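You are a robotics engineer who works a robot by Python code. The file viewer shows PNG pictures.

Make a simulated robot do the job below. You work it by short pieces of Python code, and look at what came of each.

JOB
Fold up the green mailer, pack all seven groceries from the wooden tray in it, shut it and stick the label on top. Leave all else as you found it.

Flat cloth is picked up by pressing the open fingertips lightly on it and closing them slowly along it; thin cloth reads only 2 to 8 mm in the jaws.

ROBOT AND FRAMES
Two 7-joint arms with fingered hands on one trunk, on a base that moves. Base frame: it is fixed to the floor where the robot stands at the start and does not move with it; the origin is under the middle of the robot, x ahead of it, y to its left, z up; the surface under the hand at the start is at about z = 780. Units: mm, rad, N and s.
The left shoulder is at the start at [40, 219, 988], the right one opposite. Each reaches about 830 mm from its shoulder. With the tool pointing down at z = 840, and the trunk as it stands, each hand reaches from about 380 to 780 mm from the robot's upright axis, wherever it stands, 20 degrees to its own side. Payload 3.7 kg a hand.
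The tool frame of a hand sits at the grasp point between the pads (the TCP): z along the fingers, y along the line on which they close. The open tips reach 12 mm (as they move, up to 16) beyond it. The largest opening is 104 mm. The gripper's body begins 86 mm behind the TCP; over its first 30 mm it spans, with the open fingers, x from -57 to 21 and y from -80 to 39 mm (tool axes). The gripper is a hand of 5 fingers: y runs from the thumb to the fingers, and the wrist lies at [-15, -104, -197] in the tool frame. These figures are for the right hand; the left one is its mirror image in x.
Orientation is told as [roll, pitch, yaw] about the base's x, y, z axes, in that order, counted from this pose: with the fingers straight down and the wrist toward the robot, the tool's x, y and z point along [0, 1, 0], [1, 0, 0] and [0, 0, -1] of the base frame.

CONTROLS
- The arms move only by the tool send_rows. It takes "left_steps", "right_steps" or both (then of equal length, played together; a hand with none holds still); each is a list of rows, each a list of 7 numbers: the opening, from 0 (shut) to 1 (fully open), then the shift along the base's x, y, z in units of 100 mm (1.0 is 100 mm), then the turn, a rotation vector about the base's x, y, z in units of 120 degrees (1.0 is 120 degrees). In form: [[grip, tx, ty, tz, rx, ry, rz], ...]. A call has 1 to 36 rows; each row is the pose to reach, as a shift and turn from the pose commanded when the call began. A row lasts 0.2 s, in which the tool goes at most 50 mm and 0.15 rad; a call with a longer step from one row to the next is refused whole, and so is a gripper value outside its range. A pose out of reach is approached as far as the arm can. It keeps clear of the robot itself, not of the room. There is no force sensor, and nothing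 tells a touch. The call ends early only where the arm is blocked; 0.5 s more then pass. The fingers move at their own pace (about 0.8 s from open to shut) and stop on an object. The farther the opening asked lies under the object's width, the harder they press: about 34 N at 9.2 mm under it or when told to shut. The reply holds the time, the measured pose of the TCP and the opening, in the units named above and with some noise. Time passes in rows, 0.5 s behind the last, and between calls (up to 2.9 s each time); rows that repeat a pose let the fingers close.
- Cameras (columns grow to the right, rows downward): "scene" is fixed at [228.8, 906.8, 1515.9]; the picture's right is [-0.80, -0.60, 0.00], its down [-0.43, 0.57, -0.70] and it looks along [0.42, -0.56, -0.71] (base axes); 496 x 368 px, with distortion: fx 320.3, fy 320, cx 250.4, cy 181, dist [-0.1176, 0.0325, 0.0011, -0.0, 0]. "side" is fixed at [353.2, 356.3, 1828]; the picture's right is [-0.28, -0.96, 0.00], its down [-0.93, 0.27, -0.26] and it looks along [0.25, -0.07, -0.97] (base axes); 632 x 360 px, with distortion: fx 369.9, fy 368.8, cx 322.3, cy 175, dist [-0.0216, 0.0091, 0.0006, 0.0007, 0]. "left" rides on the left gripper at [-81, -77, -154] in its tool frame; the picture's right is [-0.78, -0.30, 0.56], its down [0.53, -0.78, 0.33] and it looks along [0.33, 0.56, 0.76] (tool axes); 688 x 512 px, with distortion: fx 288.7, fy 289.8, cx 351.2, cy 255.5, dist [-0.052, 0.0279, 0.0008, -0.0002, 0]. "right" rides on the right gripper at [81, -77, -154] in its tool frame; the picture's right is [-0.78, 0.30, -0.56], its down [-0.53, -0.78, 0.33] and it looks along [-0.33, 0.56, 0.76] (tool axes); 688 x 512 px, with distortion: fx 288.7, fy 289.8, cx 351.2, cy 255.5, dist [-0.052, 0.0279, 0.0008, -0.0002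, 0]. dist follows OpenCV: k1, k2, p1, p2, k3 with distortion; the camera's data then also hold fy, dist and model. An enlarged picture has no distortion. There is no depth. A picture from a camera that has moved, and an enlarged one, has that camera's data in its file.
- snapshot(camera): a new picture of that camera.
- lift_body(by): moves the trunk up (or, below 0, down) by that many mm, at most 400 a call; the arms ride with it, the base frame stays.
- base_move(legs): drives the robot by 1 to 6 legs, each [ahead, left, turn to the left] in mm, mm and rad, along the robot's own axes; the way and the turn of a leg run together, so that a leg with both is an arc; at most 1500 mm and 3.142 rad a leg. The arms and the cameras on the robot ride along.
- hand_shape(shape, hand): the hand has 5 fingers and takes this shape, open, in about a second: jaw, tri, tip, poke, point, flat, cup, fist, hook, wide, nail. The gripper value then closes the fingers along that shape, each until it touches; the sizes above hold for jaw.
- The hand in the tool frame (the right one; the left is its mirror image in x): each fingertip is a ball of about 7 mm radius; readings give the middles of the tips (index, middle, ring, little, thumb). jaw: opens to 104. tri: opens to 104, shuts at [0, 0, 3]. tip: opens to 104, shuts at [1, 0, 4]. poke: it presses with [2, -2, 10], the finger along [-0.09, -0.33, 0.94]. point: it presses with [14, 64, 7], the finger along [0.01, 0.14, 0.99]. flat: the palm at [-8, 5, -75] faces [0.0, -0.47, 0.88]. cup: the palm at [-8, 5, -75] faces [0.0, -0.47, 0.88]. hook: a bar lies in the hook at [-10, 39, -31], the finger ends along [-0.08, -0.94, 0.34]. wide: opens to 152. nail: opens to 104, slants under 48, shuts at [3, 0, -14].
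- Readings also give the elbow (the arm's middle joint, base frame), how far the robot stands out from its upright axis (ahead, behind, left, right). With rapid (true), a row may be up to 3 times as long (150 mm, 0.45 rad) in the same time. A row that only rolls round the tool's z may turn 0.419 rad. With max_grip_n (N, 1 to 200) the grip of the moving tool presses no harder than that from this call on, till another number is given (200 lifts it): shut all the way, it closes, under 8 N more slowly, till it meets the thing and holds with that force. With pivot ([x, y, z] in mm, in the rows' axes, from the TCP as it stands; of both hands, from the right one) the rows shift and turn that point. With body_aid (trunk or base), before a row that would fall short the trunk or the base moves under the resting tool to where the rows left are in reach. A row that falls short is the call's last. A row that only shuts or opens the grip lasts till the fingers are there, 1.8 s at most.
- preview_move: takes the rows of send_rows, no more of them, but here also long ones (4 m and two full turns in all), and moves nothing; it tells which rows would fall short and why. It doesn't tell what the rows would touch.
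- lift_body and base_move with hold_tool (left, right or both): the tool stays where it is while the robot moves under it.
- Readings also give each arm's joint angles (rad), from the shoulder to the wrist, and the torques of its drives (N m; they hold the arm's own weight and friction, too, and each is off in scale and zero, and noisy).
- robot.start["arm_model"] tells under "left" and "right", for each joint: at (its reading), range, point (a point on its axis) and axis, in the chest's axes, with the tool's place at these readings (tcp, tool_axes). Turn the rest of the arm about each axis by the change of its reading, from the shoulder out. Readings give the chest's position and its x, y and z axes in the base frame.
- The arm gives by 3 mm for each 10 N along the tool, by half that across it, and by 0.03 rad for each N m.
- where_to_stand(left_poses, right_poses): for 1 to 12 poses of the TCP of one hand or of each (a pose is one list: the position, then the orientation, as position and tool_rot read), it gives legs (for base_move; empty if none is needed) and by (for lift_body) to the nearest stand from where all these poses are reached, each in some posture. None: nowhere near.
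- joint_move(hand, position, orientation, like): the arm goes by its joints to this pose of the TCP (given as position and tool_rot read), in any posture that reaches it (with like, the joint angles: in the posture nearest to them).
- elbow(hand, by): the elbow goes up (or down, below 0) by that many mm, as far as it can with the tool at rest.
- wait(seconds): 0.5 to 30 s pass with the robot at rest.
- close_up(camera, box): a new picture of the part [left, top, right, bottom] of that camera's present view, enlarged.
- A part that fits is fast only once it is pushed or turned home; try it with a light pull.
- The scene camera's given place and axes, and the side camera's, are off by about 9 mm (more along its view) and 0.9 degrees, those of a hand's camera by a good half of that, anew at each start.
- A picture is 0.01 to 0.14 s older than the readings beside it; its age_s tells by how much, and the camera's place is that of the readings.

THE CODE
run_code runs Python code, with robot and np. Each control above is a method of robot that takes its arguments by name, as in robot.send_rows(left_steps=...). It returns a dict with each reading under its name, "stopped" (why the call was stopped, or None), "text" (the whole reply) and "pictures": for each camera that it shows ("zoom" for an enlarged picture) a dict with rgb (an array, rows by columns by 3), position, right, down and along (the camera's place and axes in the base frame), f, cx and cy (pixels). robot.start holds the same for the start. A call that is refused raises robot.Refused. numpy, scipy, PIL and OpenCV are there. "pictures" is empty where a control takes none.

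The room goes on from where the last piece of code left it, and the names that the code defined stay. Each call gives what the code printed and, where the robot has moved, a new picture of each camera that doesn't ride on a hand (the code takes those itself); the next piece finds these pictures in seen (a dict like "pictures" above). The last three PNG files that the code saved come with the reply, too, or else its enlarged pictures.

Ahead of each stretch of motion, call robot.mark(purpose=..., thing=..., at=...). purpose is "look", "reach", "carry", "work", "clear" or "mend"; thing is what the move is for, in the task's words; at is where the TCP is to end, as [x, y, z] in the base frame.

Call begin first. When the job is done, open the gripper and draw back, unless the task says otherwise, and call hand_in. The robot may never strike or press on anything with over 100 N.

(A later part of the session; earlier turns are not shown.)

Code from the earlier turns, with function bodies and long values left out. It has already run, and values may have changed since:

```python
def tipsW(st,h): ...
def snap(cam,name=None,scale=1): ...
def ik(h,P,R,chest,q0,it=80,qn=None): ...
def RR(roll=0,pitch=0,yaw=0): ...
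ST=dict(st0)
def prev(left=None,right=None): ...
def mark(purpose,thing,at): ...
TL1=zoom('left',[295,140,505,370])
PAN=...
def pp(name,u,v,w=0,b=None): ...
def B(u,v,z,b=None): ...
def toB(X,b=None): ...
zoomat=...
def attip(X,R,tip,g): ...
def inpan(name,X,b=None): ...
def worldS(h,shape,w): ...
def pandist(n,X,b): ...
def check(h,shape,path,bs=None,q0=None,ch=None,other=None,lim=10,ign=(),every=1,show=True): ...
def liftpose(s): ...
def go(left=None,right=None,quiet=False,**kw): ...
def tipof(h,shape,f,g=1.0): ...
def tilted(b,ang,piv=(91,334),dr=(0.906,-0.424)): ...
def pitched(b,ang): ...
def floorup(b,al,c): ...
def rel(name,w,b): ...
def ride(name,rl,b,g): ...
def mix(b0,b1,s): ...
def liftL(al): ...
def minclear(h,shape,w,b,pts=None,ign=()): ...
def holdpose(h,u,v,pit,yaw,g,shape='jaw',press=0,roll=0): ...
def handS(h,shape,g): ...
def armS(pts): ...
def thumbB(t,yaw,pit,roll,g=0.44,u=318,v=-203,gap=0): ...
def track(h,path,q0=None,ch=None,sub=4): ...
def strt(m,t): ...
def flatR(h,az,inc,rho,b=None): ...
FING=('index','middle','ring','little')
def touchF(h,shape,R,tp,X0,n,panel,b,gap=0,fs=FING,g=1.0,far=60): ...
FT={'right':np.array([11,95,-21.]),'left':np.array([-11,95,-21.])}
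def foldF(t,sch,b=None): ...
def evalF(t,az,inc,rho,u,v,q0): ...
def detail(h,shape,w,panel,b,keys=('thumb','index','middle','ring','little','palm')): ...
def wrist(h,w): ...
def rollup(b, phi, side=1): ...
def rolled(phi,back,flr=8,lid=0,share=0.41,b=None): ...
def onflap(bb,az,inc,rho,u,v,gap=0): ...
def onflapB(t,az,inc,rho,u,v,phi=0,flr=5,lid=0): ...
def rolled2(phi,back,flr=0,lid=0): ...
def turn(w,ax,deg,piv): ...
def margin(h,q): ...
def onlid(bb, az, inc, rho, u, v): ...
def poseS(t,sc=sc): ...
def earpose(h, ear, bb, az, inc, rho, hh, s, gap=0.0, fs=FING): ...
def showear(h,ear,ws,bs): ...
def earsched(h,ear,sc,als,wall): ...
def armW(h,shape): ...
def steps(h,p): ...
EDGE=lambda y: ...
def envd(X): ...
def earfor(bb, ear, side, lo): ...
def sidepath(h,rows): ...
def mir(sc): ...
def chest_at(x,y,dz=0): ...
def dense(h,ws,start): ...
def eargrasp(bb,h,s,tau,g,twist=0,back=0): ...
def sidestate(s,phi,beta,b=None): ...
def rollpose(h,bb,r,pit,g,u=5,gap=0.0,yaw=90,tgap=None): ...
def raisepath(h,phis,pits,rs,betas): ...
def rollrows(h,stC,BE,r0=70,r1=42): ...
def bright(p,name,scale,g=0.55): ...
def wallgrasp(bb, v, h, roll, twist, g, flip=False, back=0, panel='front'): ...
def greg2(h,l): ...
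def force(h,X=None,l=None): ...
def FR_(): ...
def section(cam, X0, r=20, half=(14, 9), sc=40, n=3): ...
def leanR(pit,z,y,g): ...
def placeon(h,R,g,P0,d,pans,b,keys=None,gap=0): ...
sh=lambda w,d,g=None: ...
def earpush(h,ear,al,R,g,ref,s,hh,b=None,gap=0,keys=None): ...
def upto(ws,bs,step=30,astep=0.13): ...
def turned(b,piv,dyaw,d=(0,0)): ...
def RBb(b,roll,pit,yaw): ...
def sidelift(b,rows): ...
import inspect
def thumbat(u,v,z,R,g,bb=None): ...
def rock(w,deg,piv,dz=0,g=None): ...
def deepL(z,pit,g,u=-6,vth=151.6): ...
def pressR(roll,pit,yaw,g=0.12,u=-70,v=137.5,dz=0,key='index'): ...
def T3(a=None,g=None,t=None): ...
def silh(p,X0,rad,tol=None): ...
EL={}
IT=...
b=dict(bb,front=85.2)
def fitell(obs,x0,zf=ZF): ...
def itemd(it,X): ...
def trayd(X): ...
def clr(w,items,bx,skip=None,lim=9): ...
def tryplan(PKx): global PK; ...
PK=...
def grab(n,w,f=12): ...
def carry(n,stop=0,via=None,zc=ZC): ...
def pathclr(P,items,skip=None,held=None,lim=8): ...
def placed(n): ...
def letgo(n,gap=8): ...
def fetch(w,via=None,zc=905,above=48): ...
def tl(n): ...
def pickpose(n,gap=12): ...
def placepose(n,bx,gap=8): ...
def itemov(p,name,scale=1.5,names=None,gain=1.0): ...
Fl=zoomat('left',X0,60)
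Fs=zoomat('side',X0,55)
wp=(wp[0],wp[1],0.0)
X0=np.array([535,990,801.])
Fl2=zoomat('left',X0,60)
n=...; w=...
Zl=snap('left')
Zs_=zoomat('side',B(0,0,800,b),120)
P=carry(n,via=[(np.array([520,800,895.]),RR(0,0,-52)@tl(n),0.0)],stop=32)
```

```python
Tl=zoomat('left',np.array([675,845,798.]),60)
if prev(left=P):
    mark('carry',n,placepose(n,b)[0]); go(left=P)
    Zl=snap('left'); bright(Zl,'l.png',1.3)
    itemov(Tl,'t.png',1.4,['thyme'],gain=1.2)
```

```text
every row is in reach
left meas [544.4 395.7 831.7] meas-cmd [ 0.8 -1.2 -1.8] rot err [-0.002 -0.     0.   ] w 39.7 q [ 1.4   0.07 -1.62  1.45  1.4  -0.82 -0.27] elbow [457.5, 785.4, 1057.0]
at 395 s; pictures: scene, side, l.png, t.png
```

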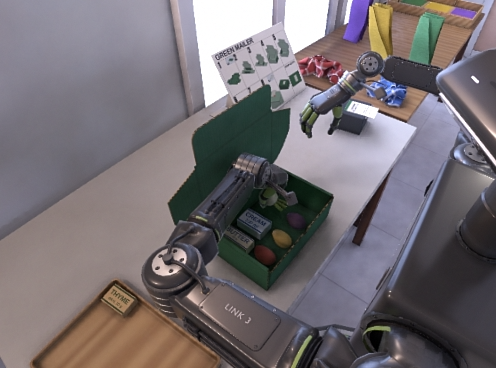

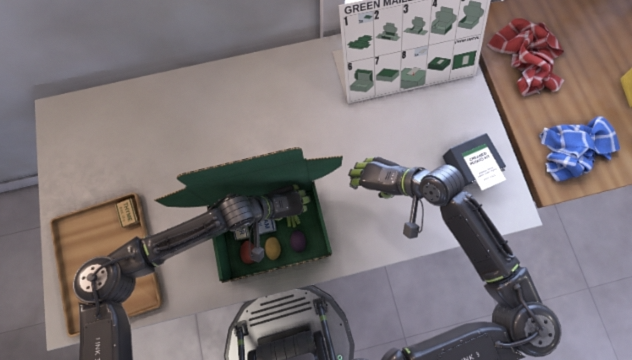

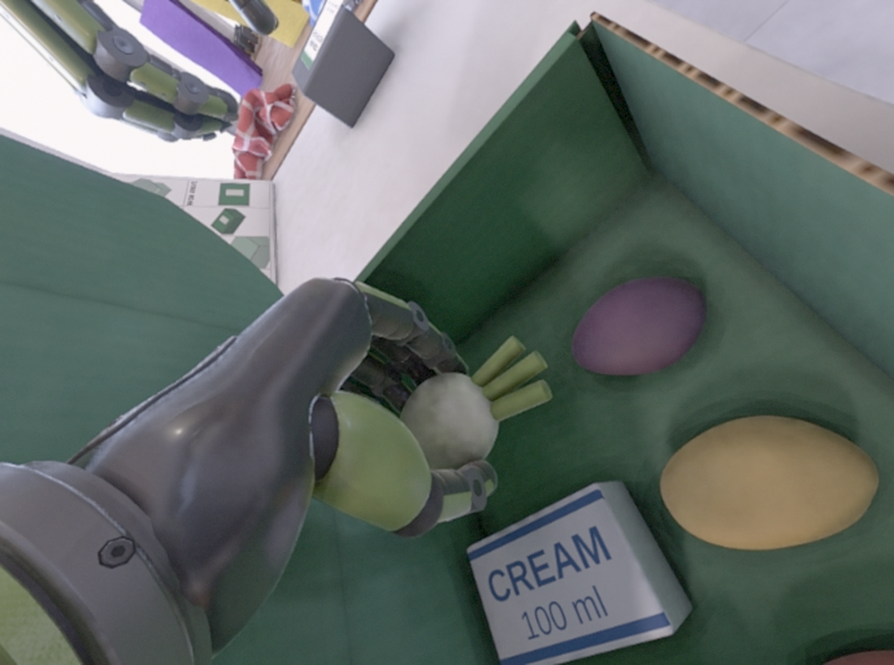

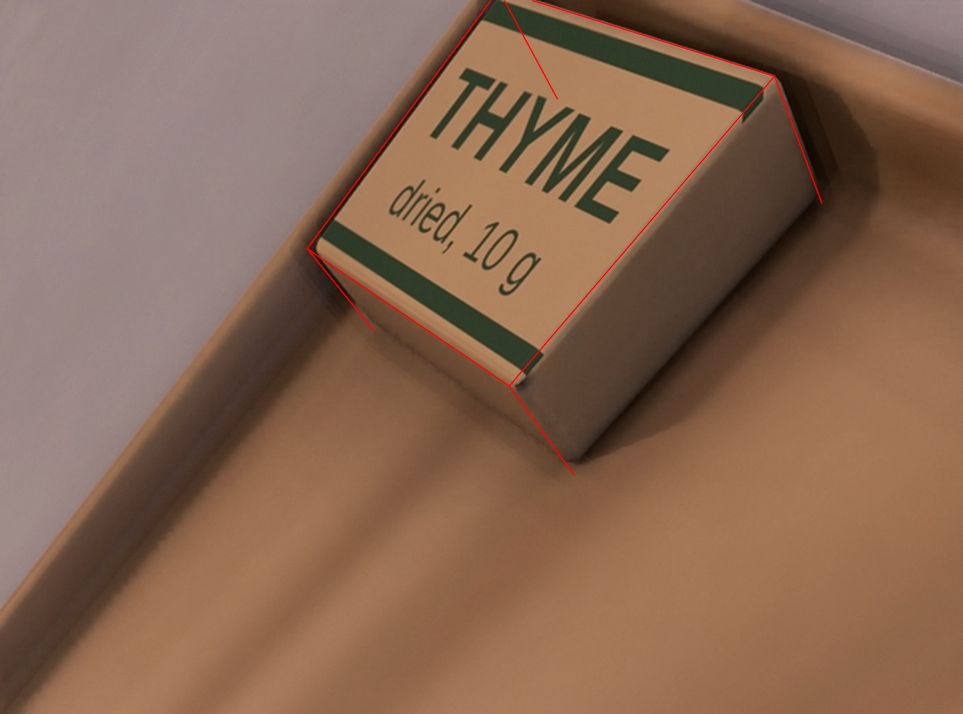

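```python
wp=placepose(n,b); wp=(wp[0],wp[1],0.0)
go(left=[sh(wp,(0,0,15)),sh(wp,(0,0,5)),sh(wp,(0,0,1.0))]); letgo(n,4)
n='thyme'; IT[n].update(c=(664.3,840.5)); PK[n]=(6.6,70,3,20,(26,13,30),0)
w=pickpose(n,9); w=sh(w,-w[1][:,1]*1.2)
P=fetch(sh(w,(0,0,24)),[(np.array([500,690,910.]),RR(0,0,-42),0.65),(np.array([560,820,900.]),RR(0,0,-10),w[2])],above=24); print(len(P),pathclr(P+[w],IT,None,lim=6)); steps('left',P)
tr=check('left','jaw',P,bs=b,lim=14,ign=('goods','tray','floor','table')); print(clr(placepose(n,b),IT,b,n))
if prev(left=P):
    mark('reach',n,w[0]); go(left=P)
    Z=zoomat('left',np.array([670,840,800.]),75); itemov(Z,'t.png',1.5,['thyme'],gain=1.2)
    Zs_=zoomat('side',B(0,0,800,b),120); itemov(Zs_,'a.png',1.6,gain=1.6)
```

```text
left meas [543.1 395.6 800.7] meas-cmd [-0.5 -1.3 -1.8] rot err [-0.004 -0.     0.   ] w 38.9 q [ 1.34  0.07 -1.64  1.43  1.35 -0.78 -0.28] elbow [453.6, 785.9, 1039.6]
19 {'rim': (0.7, 'middle', 19), 'thyme': (1.4, 'index', 19)}
steps [25, 42, 37, 38, 38, 38, 38, 38, 38, 38, 32, 30, 30, 30, 29, 37, 42, 41, 17] [0.0, 0.0, 0.04, 0.12, 0.12, 0.12, 0.12, 0.12, 0.12, 0.12, 0.11, 0.12, 0.12, 0.12, 0.12, 0.11, 0.11, 0.09, 0.01]
left 19 rows; maxerr 0.0 margin [1.45 0.49 0.95 0.21 1.41 0.91 1.9 ] elbow z min 1054 end q [ 1.36  0.97 -1.57  1.74  0.85 -1.06  1.1 ] 
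    [((6.9, 0), ('little', 'back')), ((8.1, 1), ('little', 'lid')), ((12.0, 0), ('palm', 'lid')), ((12.5, 0), ('middle', 'inr'))]
{'back': (8.0, 'middle'), 'lid': (8.2, 'middle')}
every row is in reach
left meas [663.  837.1 829.8] meas-cmd [-0.5 -0.3  1.3] rot err [-0.002 -0.002  0.001] w 80.3 q [ 1.38  0.96 -1.59  1.75  0.86 -1.06  1.11] elbow [342.2, 1034.7, 1076.3]
at 402 s; pictures: scene, side, t.png, a.png
```

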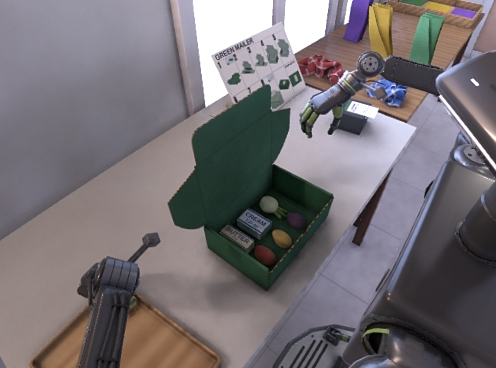

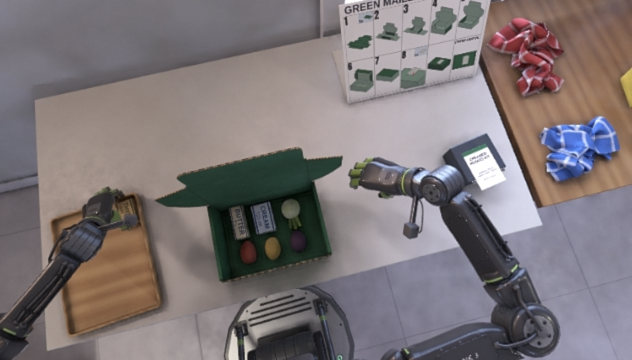

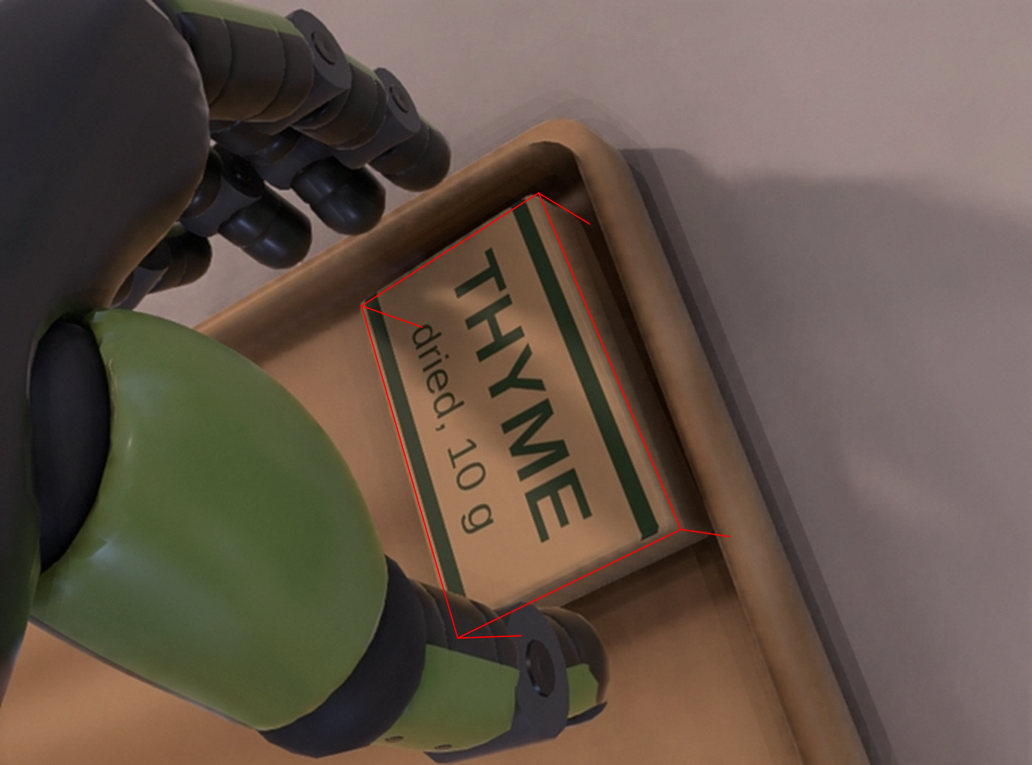

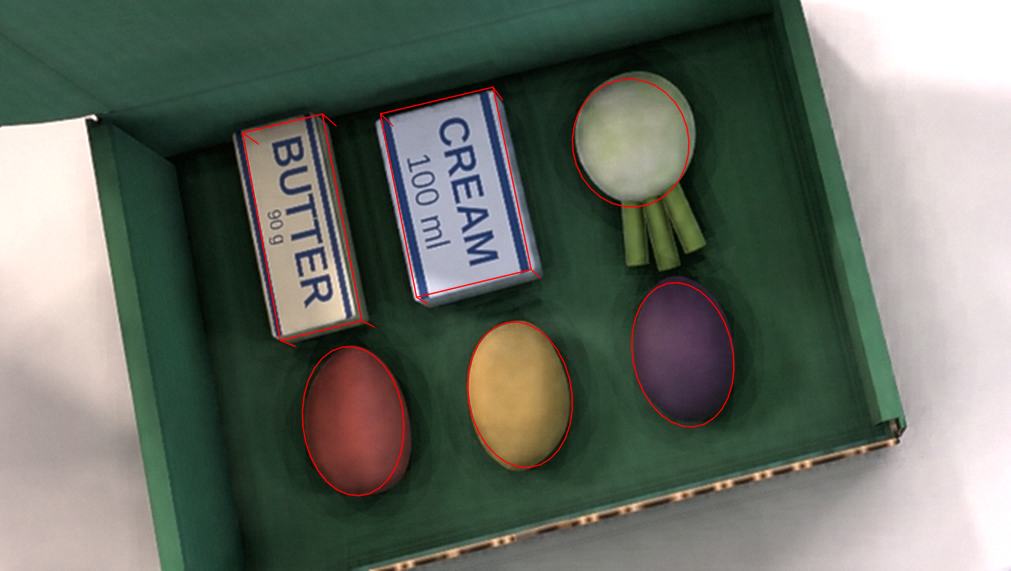

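```python
w=sh(w,-w[1][:,1]*0.6+[0,0,-0.5])
go(left=[sh(w,(0,0,12)),sh(w,(0,0,3)),w]); grab(n,w,9)
Zl=snap('left'); bright(Zl,'l.png',1.1)
if 55<ST['left_grip_width']<76:
    P=carry(n,via=[(np.array([600,835,880.]),w[1],0.0),(np.array([520,760,915.]),w[1],0.0)],stop=26,zc=920); print(len(P),pathclr(P,IT,n,68,lim=8))
    tr=check('left','jaw',[(a,c,0.66) for a,c,_ in P],bs=b,lim=12,ign=('goods','tray','floor','table'))
```

```text
left meas [663.2 836.8 811.5] meas-cmd [ 0.3 -0.5  7.5] rot err [-0.003 -0.025  0.002] w 79.5 q [ 1.33  0.96 -1.59  1.73  0.79 -1.02  1.14] elbow [340.9, 1035.3, 1065.6]
left meas [665.  836.4 811. ] meas-cmd [ 2.1 -0.9  7. ] rot err [-0.001 -0.026  0.002] w 70.1 q [ 1.34  0.96 -1.59  1.73  0.79 -1.02  1.14] elbow [340.9, 1035.3, 1065.6]
tips [[-6.0, 43.0, 2.0], [11.0, 41.0, 3.0], [28.0, 38.0, -1.0], [42.0, 32.0, -13.0], [1.0, -45.0, 5.0]] [-9.  -2.6 -4.8]
14 {}
left 14 rows; maxerr 0.0 margin [1.42 0.46 0.93 0.16 1.93 0.29 1.28] elbow z min 1072 end q [ 1.45  0.06 -1.64  1.82  0.8  -1.63  1.72] 
    [((10.6, 13), ('middle', 'lid'))]
at 404 s; pictures: scene, side, l.png
```

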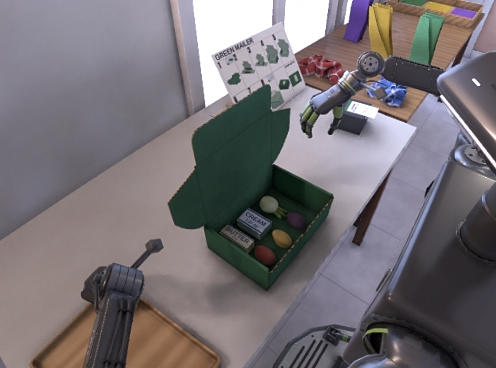

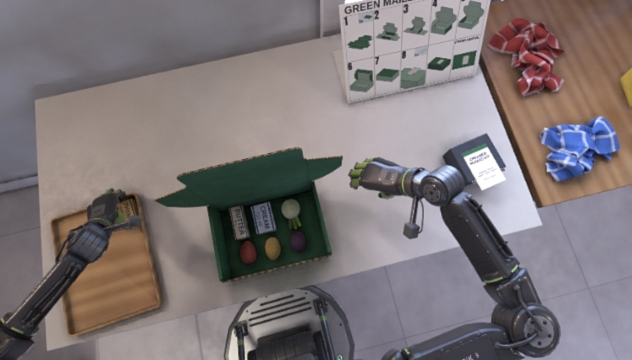

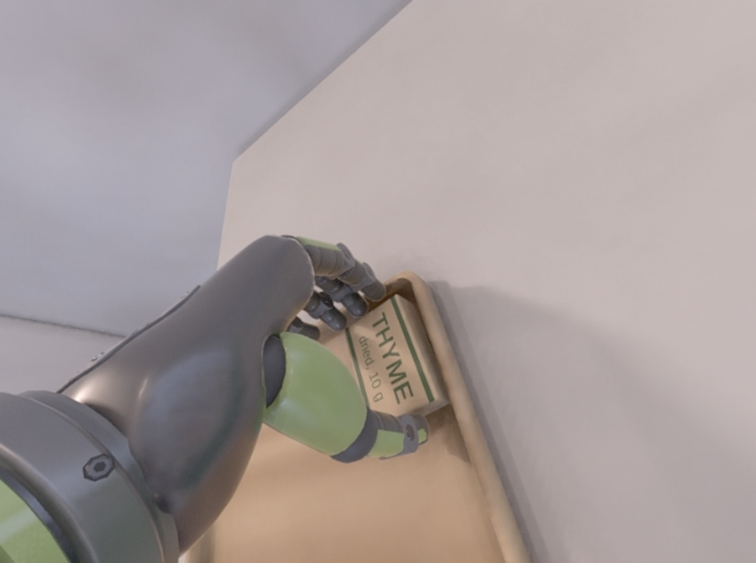

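```python
print([X.round(1).tolist() for X in tipsW(ST,'left')])
Z=zoomat('left',np.array([705,840,803.]),35); itemov(Z,'t.png',1.5,['thyme'],gain=1.3)
Z2=zoomat('side',np.array([690,840,803.]),40); itemov(Z2,'a.png',2,['thyme'],gain=1.2)
Z3=zoomat('right',np.array([690,840,803.]),40); itemov(Z3,'r.png',1.5,['thyme'],gain=1.2)
```

```text
[[708.7, 835.3, 808.9], [704.3, 851.8, 808.1], [699.2, 868.4, 811.7], [691.5, 882.2, 824.0], [620.4, 831.9, 806.3]]
at 404 s; pictures: t.png, a.png, r.png
```

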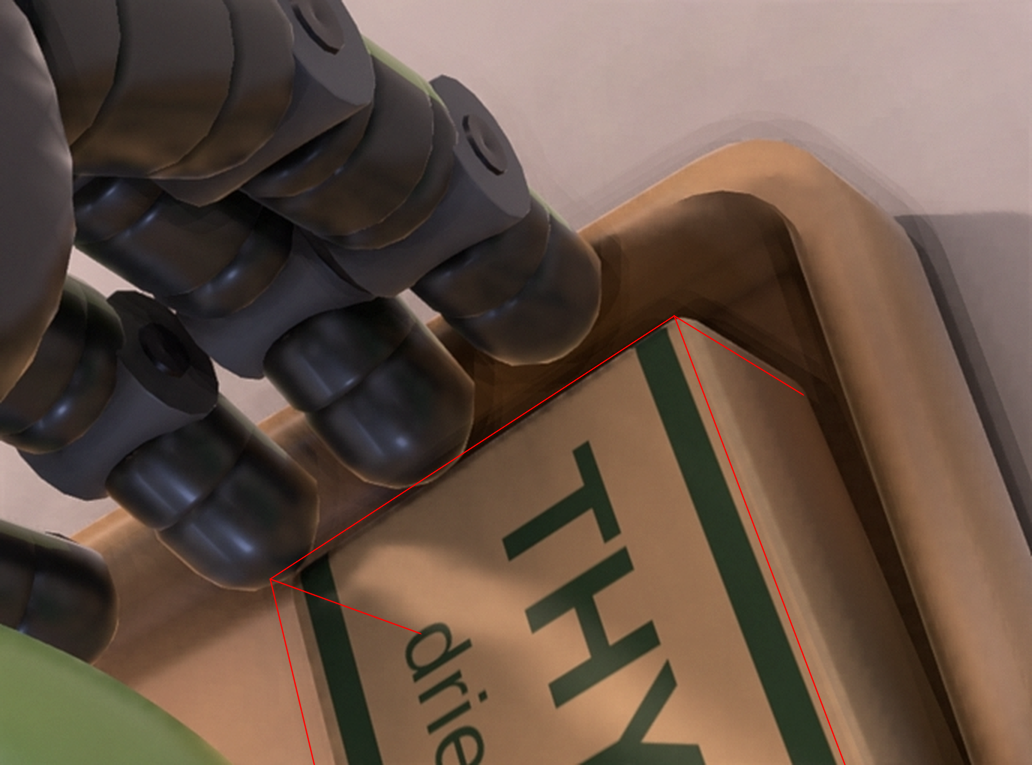

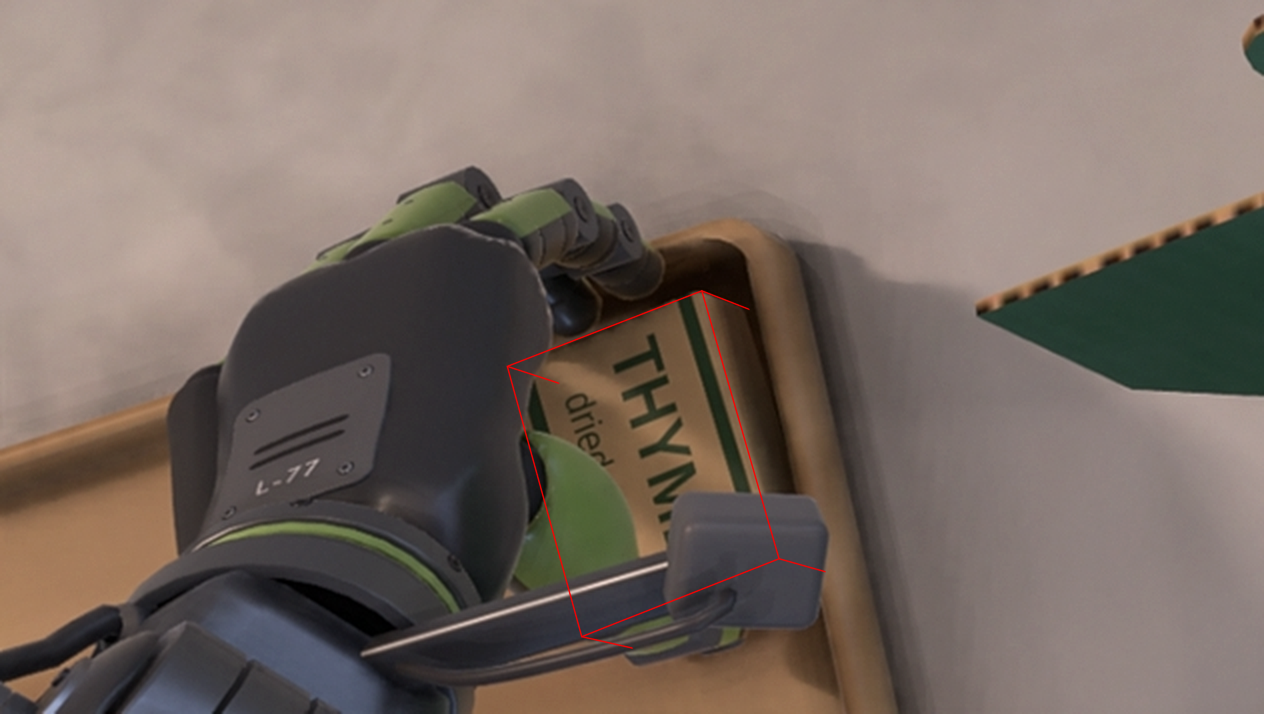

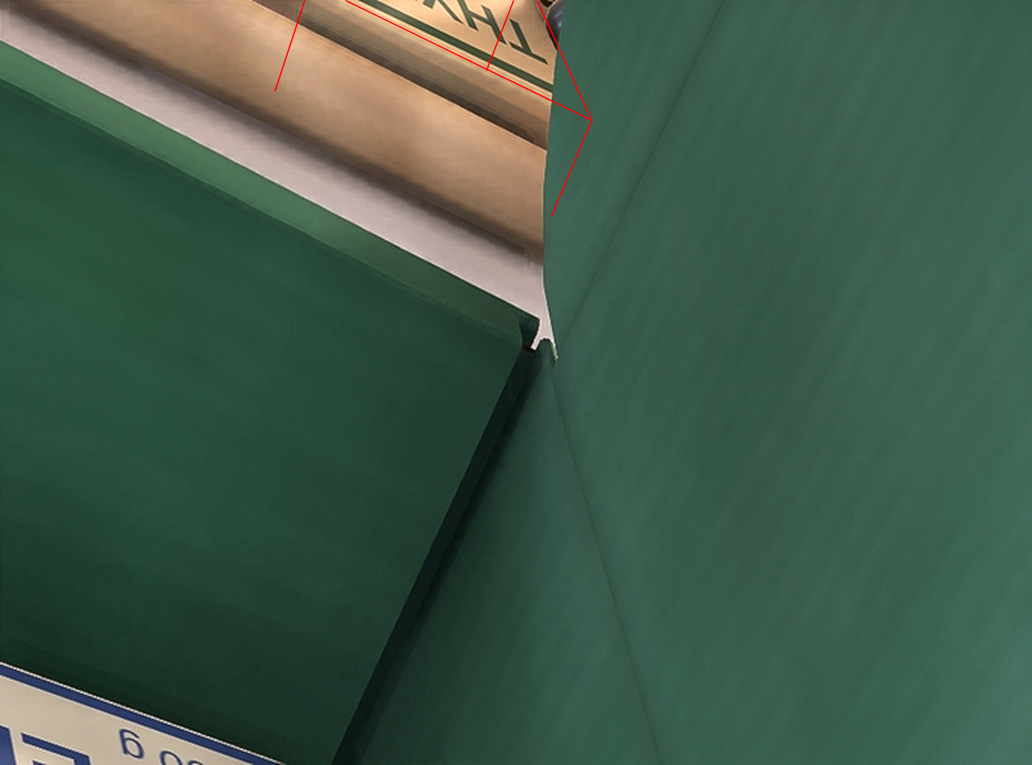

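```python
w1=(w[0].copy(),w[1],77/104); dv=np.array([-1,0.06,0])
P=[sh(w1,dv*0+[0,0,5.5]),sh(w1,dv*6+[0,0,5]),sh(w1,dv*12+[0,0,2.5]),sh(w1,dv*17+[0,0,-0.5]),sh(w1,dv*16+[0,0,-1.5])]
mark('mend',n,P[-1][0]); go(left=P); w=P[-1]; grab(n,w,9)
print([X.round(1).tolist() for X in tipsW(ST,'left')])
Zl=snap('left'); bright(Zl,'l.png',1.3); Z2=zoomat('side',np.array([670,840,803.]),50); itemov(Z2,'a.png',1.6,['thyme'],gain=1.2)
```

```text
left meas [645.6 838.8 802.9] meas-cmd [-1.3  0.5  0.4] rot err [ 0.001  0.002 -0.   ] w 77.3 q [ 1.32  0.99 -1.59  1.79  0.78 -1.04  1.16] elbow [331.8, 1037.5, 1062.4]
left meas [645.8 838.6 803.2] meas-cmd [-1.1  0.3  0.7] rot err [ 0.001  0.002 -0.   ] w 66.3 q [ 1.32  0.99 -1.59  1.78  0.78 -1.04  1.16] elbow [331.8, 1037.5, 1062.4]
tips [[-6.0, 38.0, 4.0], [11.0, 39.0, 4.0], [28.0, 38.0, 1.0], [42.0, 35.0, -11.0], [-0.0, -45.0, 3.0]] [-4.1 -1.3  4.1]
[[683.9, 837.5, 799.4], [682.9, 854.2, 798.9], [680.3, 870.5, 802.2], [675.8, 884.1, 814.3], [601.5, 833.0, 800.1]]
at 406 s; pictures: scene, side, l.png, a.png
```

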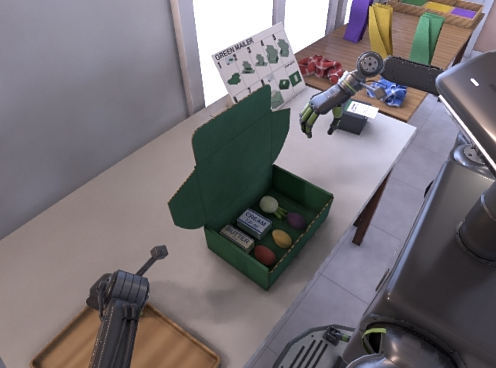

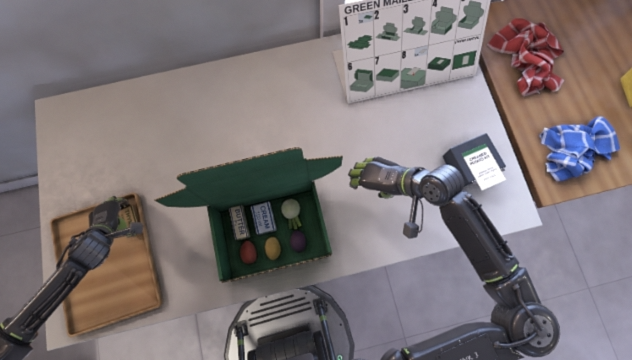

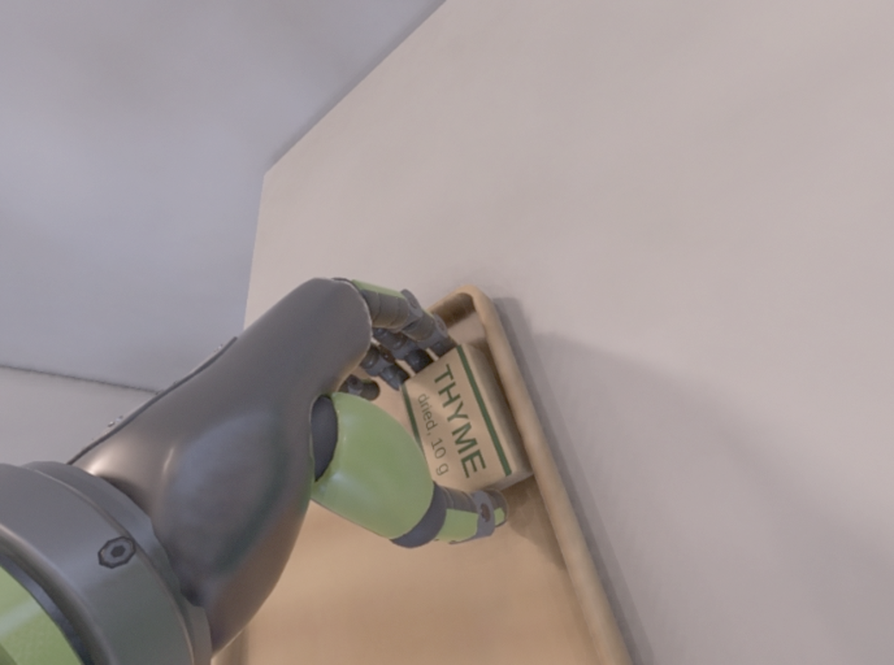

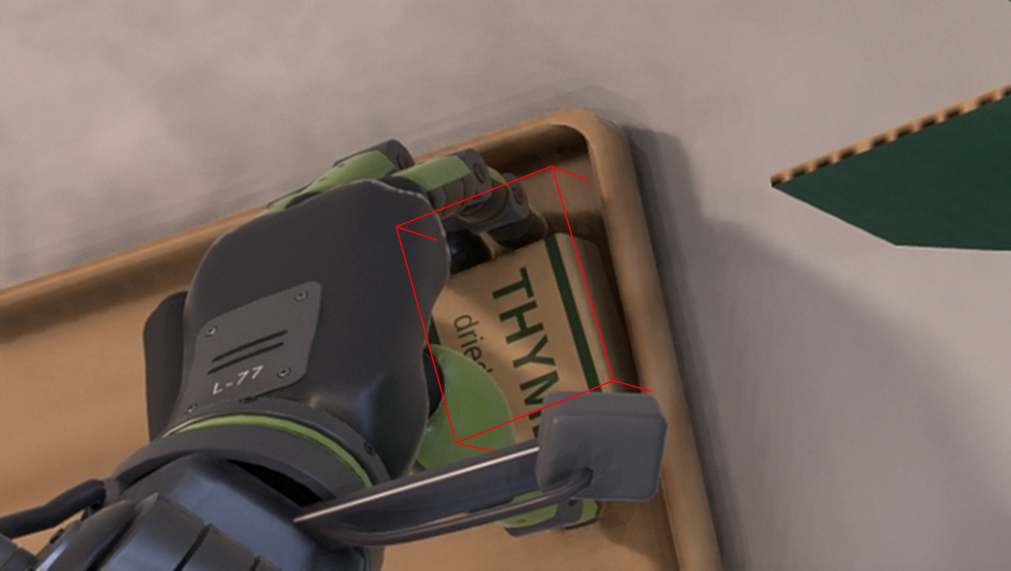

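```python
PK[n]=(6.6,69,4,18,(30,13,30),0)
P=carry(n,via=[(np.array([590,838,885.]),w[1],0.0),(np.array([520,765,915.]),w[1],0.0)],zc=920); print(len(P),pathclr(P,IT,n,67,lim=6))
tr=check('left','jaw',[(a,c,0.65) for a,c,_ in P],bs=b,lim=10,ign=('goods','tray','floor','table'))
if prev(left=P):
    mark('carry',n,placepose(n,b)[0]); go(left=P); print(force('left'))
    Zl=snap('left'); bright(Zl,'l.png',1.3)
```

```text
16 {}
left 16 rows; maxerr 0.0 margin [1.43 0.46 0.89 0.17 1.94 0.29 1.28] elbow z min 1056 end q [ 1.4   0.06 -1.68  1.78  0.74 -1.58  1.73] 
    [((6.5, 15), ('middle', 'back')), ((6.7, 14), ('middle', 'lid'))]
every row is in reach
left meas [531.  469.7 831.5] meas-cmd [-0.6  0.2  0.7] rot err [ 0.002 -0.001  0.001] w 63.3 q [ 1.39  0.06 -1.68  1.78  0.73 -1.59  1.72] elbow [455.4, 780.5, 1055.2]
[ 1.7 -0.8  0.3]
at 410 s; pictures: scene, side, l.png
```

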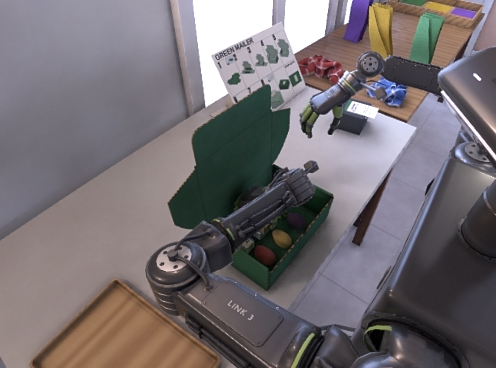

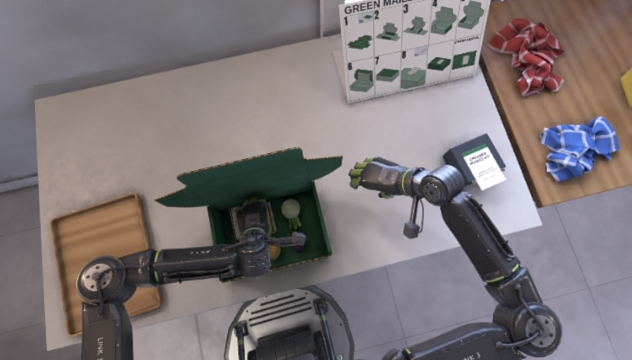

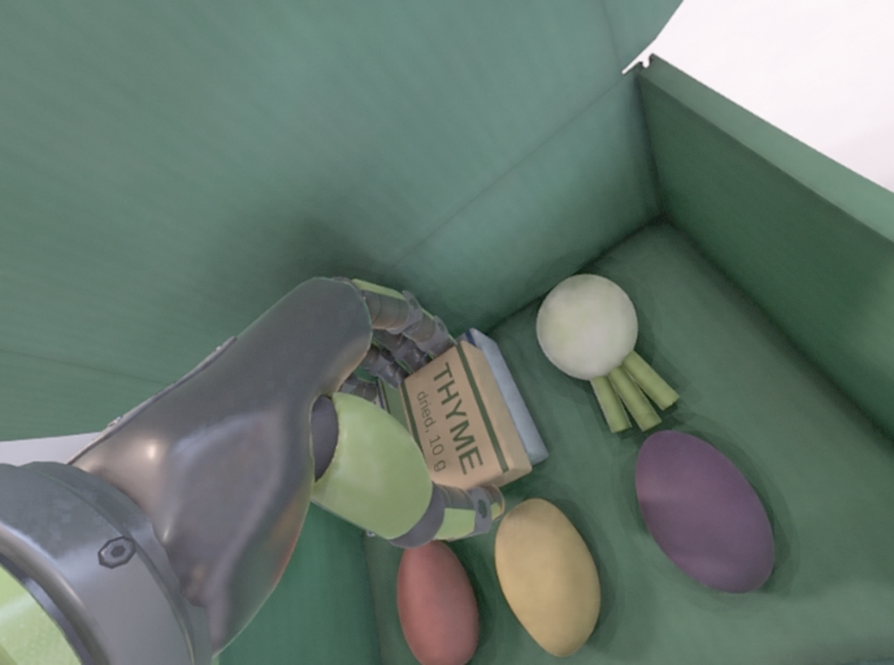

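```python
print(PAN['fll'],PAN['flr'],PAN['tuck'],PAN['lid'],PAN['front'],sep='\n')
def edgepts(n,step=2):
    poly=np.array(PAN[n][3],float); return np.vstack([np.linspace(a,c,max(2,int(np.linalg.norm(c-a)/step))) for a,c in zip(poly,np.roll(poly,-1,0))])
E=edgepts('fll',1)
for ph in (10,20,30,45,60,75,82,85,88,90,93):
    for lam in range(0,90):
        bq=dict(b,lid=lam+2.4,fll=ph); X=np.array([toB(pp('fll',u,v,-1.25,bq),bq) for u,v in E])
        if ((X[:,1]>134.5)&(X[:,1]<144.5)&(X[:,2]<781.2+94.3)&(X[:,0]<97)).any(): break
    print(ph,lam,end=' | ')
```

```text
('lid', (0, 131.5), (1, 0), [(193, 131.5), (195.3, 146), (202, 160), (212.5, 173.5), (227, 187), (247, 201), (272, 215.7), (343, 216), (373, 133), (373, 131.5)])
('lid', (0, -131.5), (-1, 0), [(193, -131.5), (195.3, -146), (202, -160), (212.5, -173.5), (227, -187), (247, -201), (272, -215.7), (343, -216), (373, -133), (373, -131.5)])
('lid', (380, 0), (0, -1), [(380, -127), (438, -127), (453, -121), (460, -105), (460, 105), (453, 121), (438, 127), (380, 127)])
('back', (190, 0), (0, -1), [(190, -131.5), (380, -132.7), (380, 132.7), (190, 131.5)])
('floor', (-96.7, 0), (0, 1), [(-96.7, -139.7), (-189.5, -140.5), (-189.5, 140.5), (-96.7, 139.7)])
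10 68 | 20 48 | 30 35 | 45 24 | 60 20 | 75 17 | 82 17 | 85 20 | 88 31 | 90 89 | 93 89 |
at 410 s; pictures: none, as the robot has not moved
```

```python
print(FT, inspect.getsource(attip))
LAM0=90-b['back']
def lidst(lam,ph,tk=0,bb=None): return dict(bb or b,lid=lam+90-(bb or b)['back'],fll=ph,flr=ph,tuck=tk)
def flappose(h,lam,ph,beta,inc,sE=138,back=34,gap=0.0,bb=None):
    bq=lidst(lam,ph,0,bb); sv=1 if h=='left' else -1; pan='fll' if h=='left' else 'flr'
    R=flatR(h,-sv*beta,inc,0,bq); S=handS(h,'flat',1.0); A=np.vstack([S[k] for k in FING])
    f=np.array([0,0.70,0.714]); f/=np.linalg.norm(f); nrm=R@np.array([0,-f[2],f[1]])
    H=S['middle'][-1,:3]-f*back; E=pp(pan,190+sE,sv*215.8,0,bq)
    for k in np.arange(40,-10,-0.25):
        P=E-nrm*k-R@H
        if (pandist(pan,P+A[:,:3]@R.T,bq)-A[:,3]).min()<=gap: break
    return (P,R,1.0),bq
FS=[(0,0,24,40),(2,9,24,40),(4,19,22,40),(5,31,18,40),(6,44,15,40),(6,57,14,40),(6,69,14,40),(6,79,14,40),(6,88,14,40),(7,94,14,40),(16,94,14,38),(26,94,14,36),(36,93,14,34),(46,92,14,32)]
FP={h:[flappose(h,*s) for s in FS] for h in('left','right')}
for (w,bq),s in zip(FP['left'],FS):
    S=worldS('left','flat',w); print(s,'mid tip',toB(S['middle'][-1,:3],b).round(0),'in flap',(inpan('fll',S['middle'][-1,:3],bq)-[190,131.5,0]).round(0),[float((pandist('fll',S[k][:,:3],bq)-S[k][:,3]).min().round(1)) for k in FING+('thumb','palm')] if isinstance(FING,tuple) else [float((pandist('fll',S[k][:,:3],bq)-S[k][:,3]).min().round(1)) for k in FING+['thumb','palm']],wrist('left',w).round(0))
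for base in((20,360),(0,380),(40,400)):
  for dz in(0,60):
    ch=chest_at(*base,dz); print(base,dz)
    for h in('left','right'):
        q,e,er,_=ik(h,FP[h][0][0][0],FP[h][0][0][1],ch,ST[h+'_joint angles']); print('  start',round(e,1),q.round(2),end=' ')
        check(h,'flat',[x[0] for x in FP[h]],bs=[x[1] for x in FP[h]],q0=q,ch=ch,lim=8,ign=[(k,p) for k in FING for p in('fll','flr')])
```

```text
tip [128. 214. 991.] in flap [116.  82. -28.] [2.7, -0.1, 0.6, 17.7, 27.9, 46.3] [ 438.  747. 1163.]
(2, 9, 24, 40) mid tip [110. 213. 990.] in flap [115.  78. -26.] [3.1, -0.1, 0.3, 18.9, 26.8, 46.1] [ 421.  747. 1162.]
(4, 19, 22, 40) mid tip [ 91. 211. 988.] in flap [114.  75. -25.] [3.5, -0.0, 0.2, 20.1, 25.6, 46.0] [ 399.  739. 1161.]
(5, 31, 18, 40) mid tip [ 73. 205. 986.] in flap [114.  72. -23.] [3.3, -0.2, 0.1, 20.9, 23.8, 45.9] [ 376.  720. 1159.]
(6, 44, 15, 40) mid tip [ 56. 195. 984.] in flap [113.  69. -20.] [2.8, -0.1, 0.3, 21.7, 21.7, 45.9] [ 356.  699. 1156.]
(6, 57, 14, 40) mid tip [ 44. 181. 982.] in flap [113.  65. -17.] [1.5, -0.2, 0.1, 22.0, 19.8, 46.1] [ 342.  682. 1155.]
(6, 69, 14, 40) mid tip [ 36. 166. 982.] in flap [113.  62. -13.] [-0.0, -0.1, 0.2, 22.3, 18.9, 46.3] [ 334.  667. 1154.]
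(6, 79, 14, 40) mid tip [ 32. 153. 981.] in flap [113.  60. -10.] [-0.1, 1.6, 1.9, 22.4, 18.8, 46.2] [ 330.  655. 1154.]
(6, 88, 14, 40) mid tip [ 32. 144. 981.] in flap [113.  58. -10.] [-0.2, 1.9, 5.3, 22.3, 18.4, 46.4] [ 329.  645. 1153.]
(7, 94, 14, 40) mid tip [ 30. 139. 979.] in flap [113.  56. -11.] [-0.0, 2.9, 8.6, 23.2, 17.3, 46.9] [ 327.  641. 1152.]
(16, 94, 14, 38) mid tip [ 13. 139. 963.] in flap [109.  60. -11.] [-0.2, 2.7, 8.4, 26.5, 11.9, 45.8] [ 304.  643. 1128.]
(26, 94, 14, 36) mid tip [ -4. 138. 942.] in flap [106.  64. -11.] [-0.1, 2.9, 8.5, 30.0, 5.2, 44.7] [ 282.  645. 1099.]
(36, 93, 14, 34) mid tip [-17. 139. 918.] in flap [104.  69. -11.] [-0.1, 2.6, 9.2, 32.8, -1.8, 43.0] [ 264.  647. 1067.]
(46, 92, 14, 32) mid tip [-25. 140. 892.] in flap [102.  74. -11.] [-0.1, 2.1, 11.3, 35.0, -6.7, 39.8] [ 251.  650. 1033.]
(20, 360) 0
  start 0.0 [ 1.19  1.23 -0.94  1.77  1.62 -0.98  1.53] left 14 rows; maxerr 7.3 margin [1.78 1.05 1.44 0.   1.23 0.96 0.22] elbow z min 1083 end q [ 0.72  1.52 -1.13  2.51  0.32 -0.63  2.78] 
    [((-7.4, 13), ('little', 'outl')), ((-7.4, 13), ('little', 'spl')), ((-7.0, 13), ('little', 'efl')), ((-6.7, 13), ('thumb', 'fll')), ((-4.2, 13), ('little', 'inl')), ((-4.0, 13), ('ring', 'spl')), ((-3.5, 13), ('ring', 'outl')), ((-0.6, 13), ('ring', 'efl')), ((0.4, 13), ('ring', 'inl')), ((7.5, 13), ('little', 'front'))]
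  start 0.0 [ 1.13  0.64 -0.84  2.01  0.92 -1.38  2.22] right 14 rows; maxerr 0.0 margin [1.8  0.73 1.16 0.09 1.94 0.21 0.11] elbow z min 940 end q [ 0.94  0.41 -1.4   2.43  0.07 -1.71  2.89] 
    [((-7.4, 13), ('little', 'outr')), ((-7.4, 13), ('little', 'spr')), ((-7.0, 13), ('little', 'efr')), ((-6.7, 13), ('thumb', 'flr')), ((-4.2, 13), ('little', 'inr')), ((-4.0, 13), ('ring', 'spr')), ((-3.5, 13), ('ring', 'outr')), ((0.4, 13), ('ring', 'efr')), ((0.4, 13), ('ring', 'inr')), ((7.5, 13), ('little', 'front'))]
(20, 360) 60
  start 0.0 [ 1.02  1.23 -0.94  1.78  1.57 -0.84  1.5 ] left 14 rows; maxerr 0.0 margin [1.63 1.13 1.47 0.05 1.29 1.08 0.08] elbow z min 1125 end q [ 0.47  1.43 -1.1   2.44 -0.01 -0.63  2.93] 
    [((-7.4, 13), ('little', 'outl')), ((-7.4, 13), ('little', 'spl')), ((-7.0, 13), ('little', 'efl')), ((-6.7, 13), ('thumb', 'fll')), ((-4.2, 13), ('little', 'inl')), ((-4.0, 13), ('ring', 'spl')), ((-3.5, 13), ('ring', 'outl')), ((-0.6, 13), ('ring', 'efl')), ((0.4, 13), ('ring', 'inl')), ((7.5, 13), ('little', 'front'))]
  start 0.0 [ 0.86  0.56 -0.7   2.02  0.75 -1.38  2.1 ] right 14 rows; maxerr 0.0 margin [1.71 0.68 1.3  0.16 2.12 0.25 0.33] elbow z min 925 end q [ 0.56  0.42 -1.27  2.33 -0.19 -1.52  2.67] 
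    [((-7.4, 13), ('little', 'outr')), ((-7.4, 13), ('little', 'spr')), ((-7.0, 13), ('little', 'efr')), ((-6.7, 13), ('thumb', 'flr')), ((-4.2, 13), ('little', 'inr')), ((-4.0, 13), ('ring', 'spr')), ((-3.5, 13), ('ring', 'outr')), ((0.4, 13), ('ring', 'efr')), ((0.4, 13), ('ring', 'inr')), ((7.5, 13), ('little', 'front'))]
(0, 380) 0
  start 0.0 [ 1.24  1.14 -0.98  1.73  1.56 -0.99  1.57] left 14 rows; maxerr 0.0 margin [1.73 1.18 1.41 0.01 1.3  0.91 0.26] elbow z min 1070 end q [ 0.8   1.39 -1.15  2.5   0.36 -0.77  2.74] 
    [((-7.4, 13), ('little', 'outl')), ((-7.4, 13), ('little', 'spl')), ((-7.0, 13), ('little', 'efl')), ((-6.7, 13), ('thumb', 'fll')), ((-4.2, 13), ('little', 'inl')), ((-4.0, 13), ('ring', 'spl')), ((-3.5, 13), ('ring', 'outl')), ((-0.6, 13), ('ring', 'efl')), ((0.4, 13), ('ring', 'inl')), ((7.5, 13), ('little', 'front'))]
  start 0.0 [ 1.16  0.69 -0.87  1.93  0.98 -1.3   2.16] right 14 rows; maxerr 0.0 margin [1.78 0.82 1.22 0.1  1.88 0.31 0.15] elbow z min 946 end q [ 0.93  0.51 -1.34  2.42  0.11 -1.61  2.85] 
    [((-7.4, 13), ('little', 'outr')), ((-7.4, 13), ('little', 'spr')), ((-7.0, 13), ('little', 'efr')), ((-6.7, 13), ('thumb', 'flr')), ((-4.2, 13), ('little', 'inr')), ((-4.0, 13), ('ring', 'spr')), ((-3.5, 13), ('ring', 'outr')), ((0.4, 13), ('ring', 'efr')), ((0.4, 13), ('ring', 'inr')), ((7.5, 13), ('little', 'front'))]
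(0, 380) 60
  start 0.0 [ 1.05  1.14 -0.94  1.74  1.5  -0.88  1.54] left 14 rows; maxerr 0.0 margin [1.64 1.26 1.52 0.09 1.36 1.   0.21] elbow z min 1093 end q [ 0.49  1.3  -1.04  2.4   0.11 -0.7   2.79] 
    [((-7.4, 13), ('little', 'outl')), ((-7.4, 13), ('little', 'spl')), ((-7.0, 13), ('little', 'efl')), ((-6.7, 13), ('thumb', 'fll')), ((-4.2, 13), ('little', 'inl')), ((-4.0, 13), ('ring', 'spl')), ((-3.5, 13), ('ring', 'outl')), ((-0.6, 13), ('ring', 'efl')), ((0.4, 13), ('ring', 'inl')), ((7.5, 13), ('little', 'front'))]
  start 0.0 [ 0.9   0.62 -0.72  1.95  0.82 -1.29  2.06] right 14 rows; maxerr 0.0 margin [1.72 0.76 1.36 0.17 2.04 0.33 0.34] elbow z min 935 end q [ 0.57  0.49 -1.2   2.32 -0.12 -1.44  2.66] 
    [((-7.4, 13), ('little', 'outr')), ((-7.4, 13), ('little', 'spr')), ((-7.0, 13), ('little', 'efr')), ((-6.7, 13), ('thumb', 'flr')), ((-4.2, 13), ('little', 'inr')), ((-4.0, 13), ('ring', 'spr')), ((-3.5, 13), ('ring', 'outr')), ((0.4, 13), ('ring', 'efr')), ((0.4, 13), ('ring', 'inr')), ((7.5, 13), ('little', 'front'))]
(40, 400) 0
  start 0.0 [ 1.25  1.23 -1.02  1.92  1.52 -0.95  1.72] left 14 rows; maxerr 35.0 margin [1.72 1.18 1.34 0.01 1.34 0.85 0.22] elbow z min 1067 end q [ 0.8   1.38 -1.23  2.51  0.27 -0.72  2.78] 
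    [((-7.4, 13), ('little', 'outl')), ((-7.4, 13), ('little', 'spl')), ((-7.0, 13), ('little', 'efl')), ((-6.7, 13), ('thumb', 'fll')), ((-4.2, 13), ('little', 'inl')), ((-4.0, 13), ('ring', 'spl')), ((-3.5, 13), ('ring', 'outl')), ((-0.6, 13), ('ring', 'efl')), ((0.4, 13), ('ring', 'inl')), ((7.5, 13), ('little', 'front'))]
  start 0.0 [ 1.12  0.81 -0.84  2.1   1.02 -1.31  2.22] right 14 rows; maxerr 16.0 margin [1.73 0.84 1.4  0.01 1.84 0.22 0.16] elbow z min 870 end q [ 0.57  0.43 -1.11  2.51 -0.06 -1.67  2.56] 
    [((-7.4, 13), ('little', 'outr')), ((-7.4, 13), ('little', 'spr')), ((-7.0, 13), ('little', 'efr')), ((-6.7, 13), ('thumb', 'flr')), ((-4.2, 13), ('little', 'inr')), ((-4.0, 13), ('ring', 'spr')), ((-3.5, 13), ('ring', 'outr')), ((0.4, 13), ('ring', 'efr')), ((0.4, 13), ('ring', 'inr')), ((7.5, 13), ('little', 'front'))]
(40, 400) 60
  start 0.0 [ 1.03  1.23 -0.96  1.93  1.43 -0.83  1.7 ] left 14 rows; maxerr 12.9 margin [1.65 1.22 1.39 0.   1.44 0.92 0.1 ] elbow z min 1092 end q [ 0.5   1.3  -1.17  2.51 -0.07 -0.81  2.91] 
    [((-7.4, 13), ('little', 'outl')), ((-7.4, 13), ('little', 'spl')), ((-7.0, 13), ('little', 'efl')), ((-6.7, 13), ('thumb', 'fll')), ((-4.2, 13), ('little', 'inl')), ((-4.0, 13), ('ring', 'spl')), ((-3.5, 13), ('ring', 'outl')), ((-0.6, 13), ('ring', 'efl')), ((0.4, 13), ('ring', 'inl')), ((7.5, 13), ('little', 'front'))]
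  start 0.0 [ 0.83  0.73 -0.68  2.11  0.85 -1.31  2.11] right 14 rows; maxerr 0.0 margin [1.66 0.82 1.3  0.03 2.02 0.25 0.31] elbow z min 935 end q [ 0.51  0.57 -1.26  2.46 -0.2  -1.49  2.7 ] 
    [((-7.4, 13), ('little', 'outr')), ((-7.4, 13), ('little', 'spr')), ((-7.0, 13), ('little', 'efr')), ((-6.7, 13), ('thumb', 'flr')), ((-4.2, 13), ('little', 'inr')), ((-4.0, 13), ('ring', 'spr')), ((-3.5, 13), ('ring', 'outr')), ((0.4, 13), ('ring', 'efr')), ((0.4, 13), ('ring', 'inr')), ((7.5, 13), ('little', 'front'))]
at 410 s; pictures: none, as the robot has not moved
```

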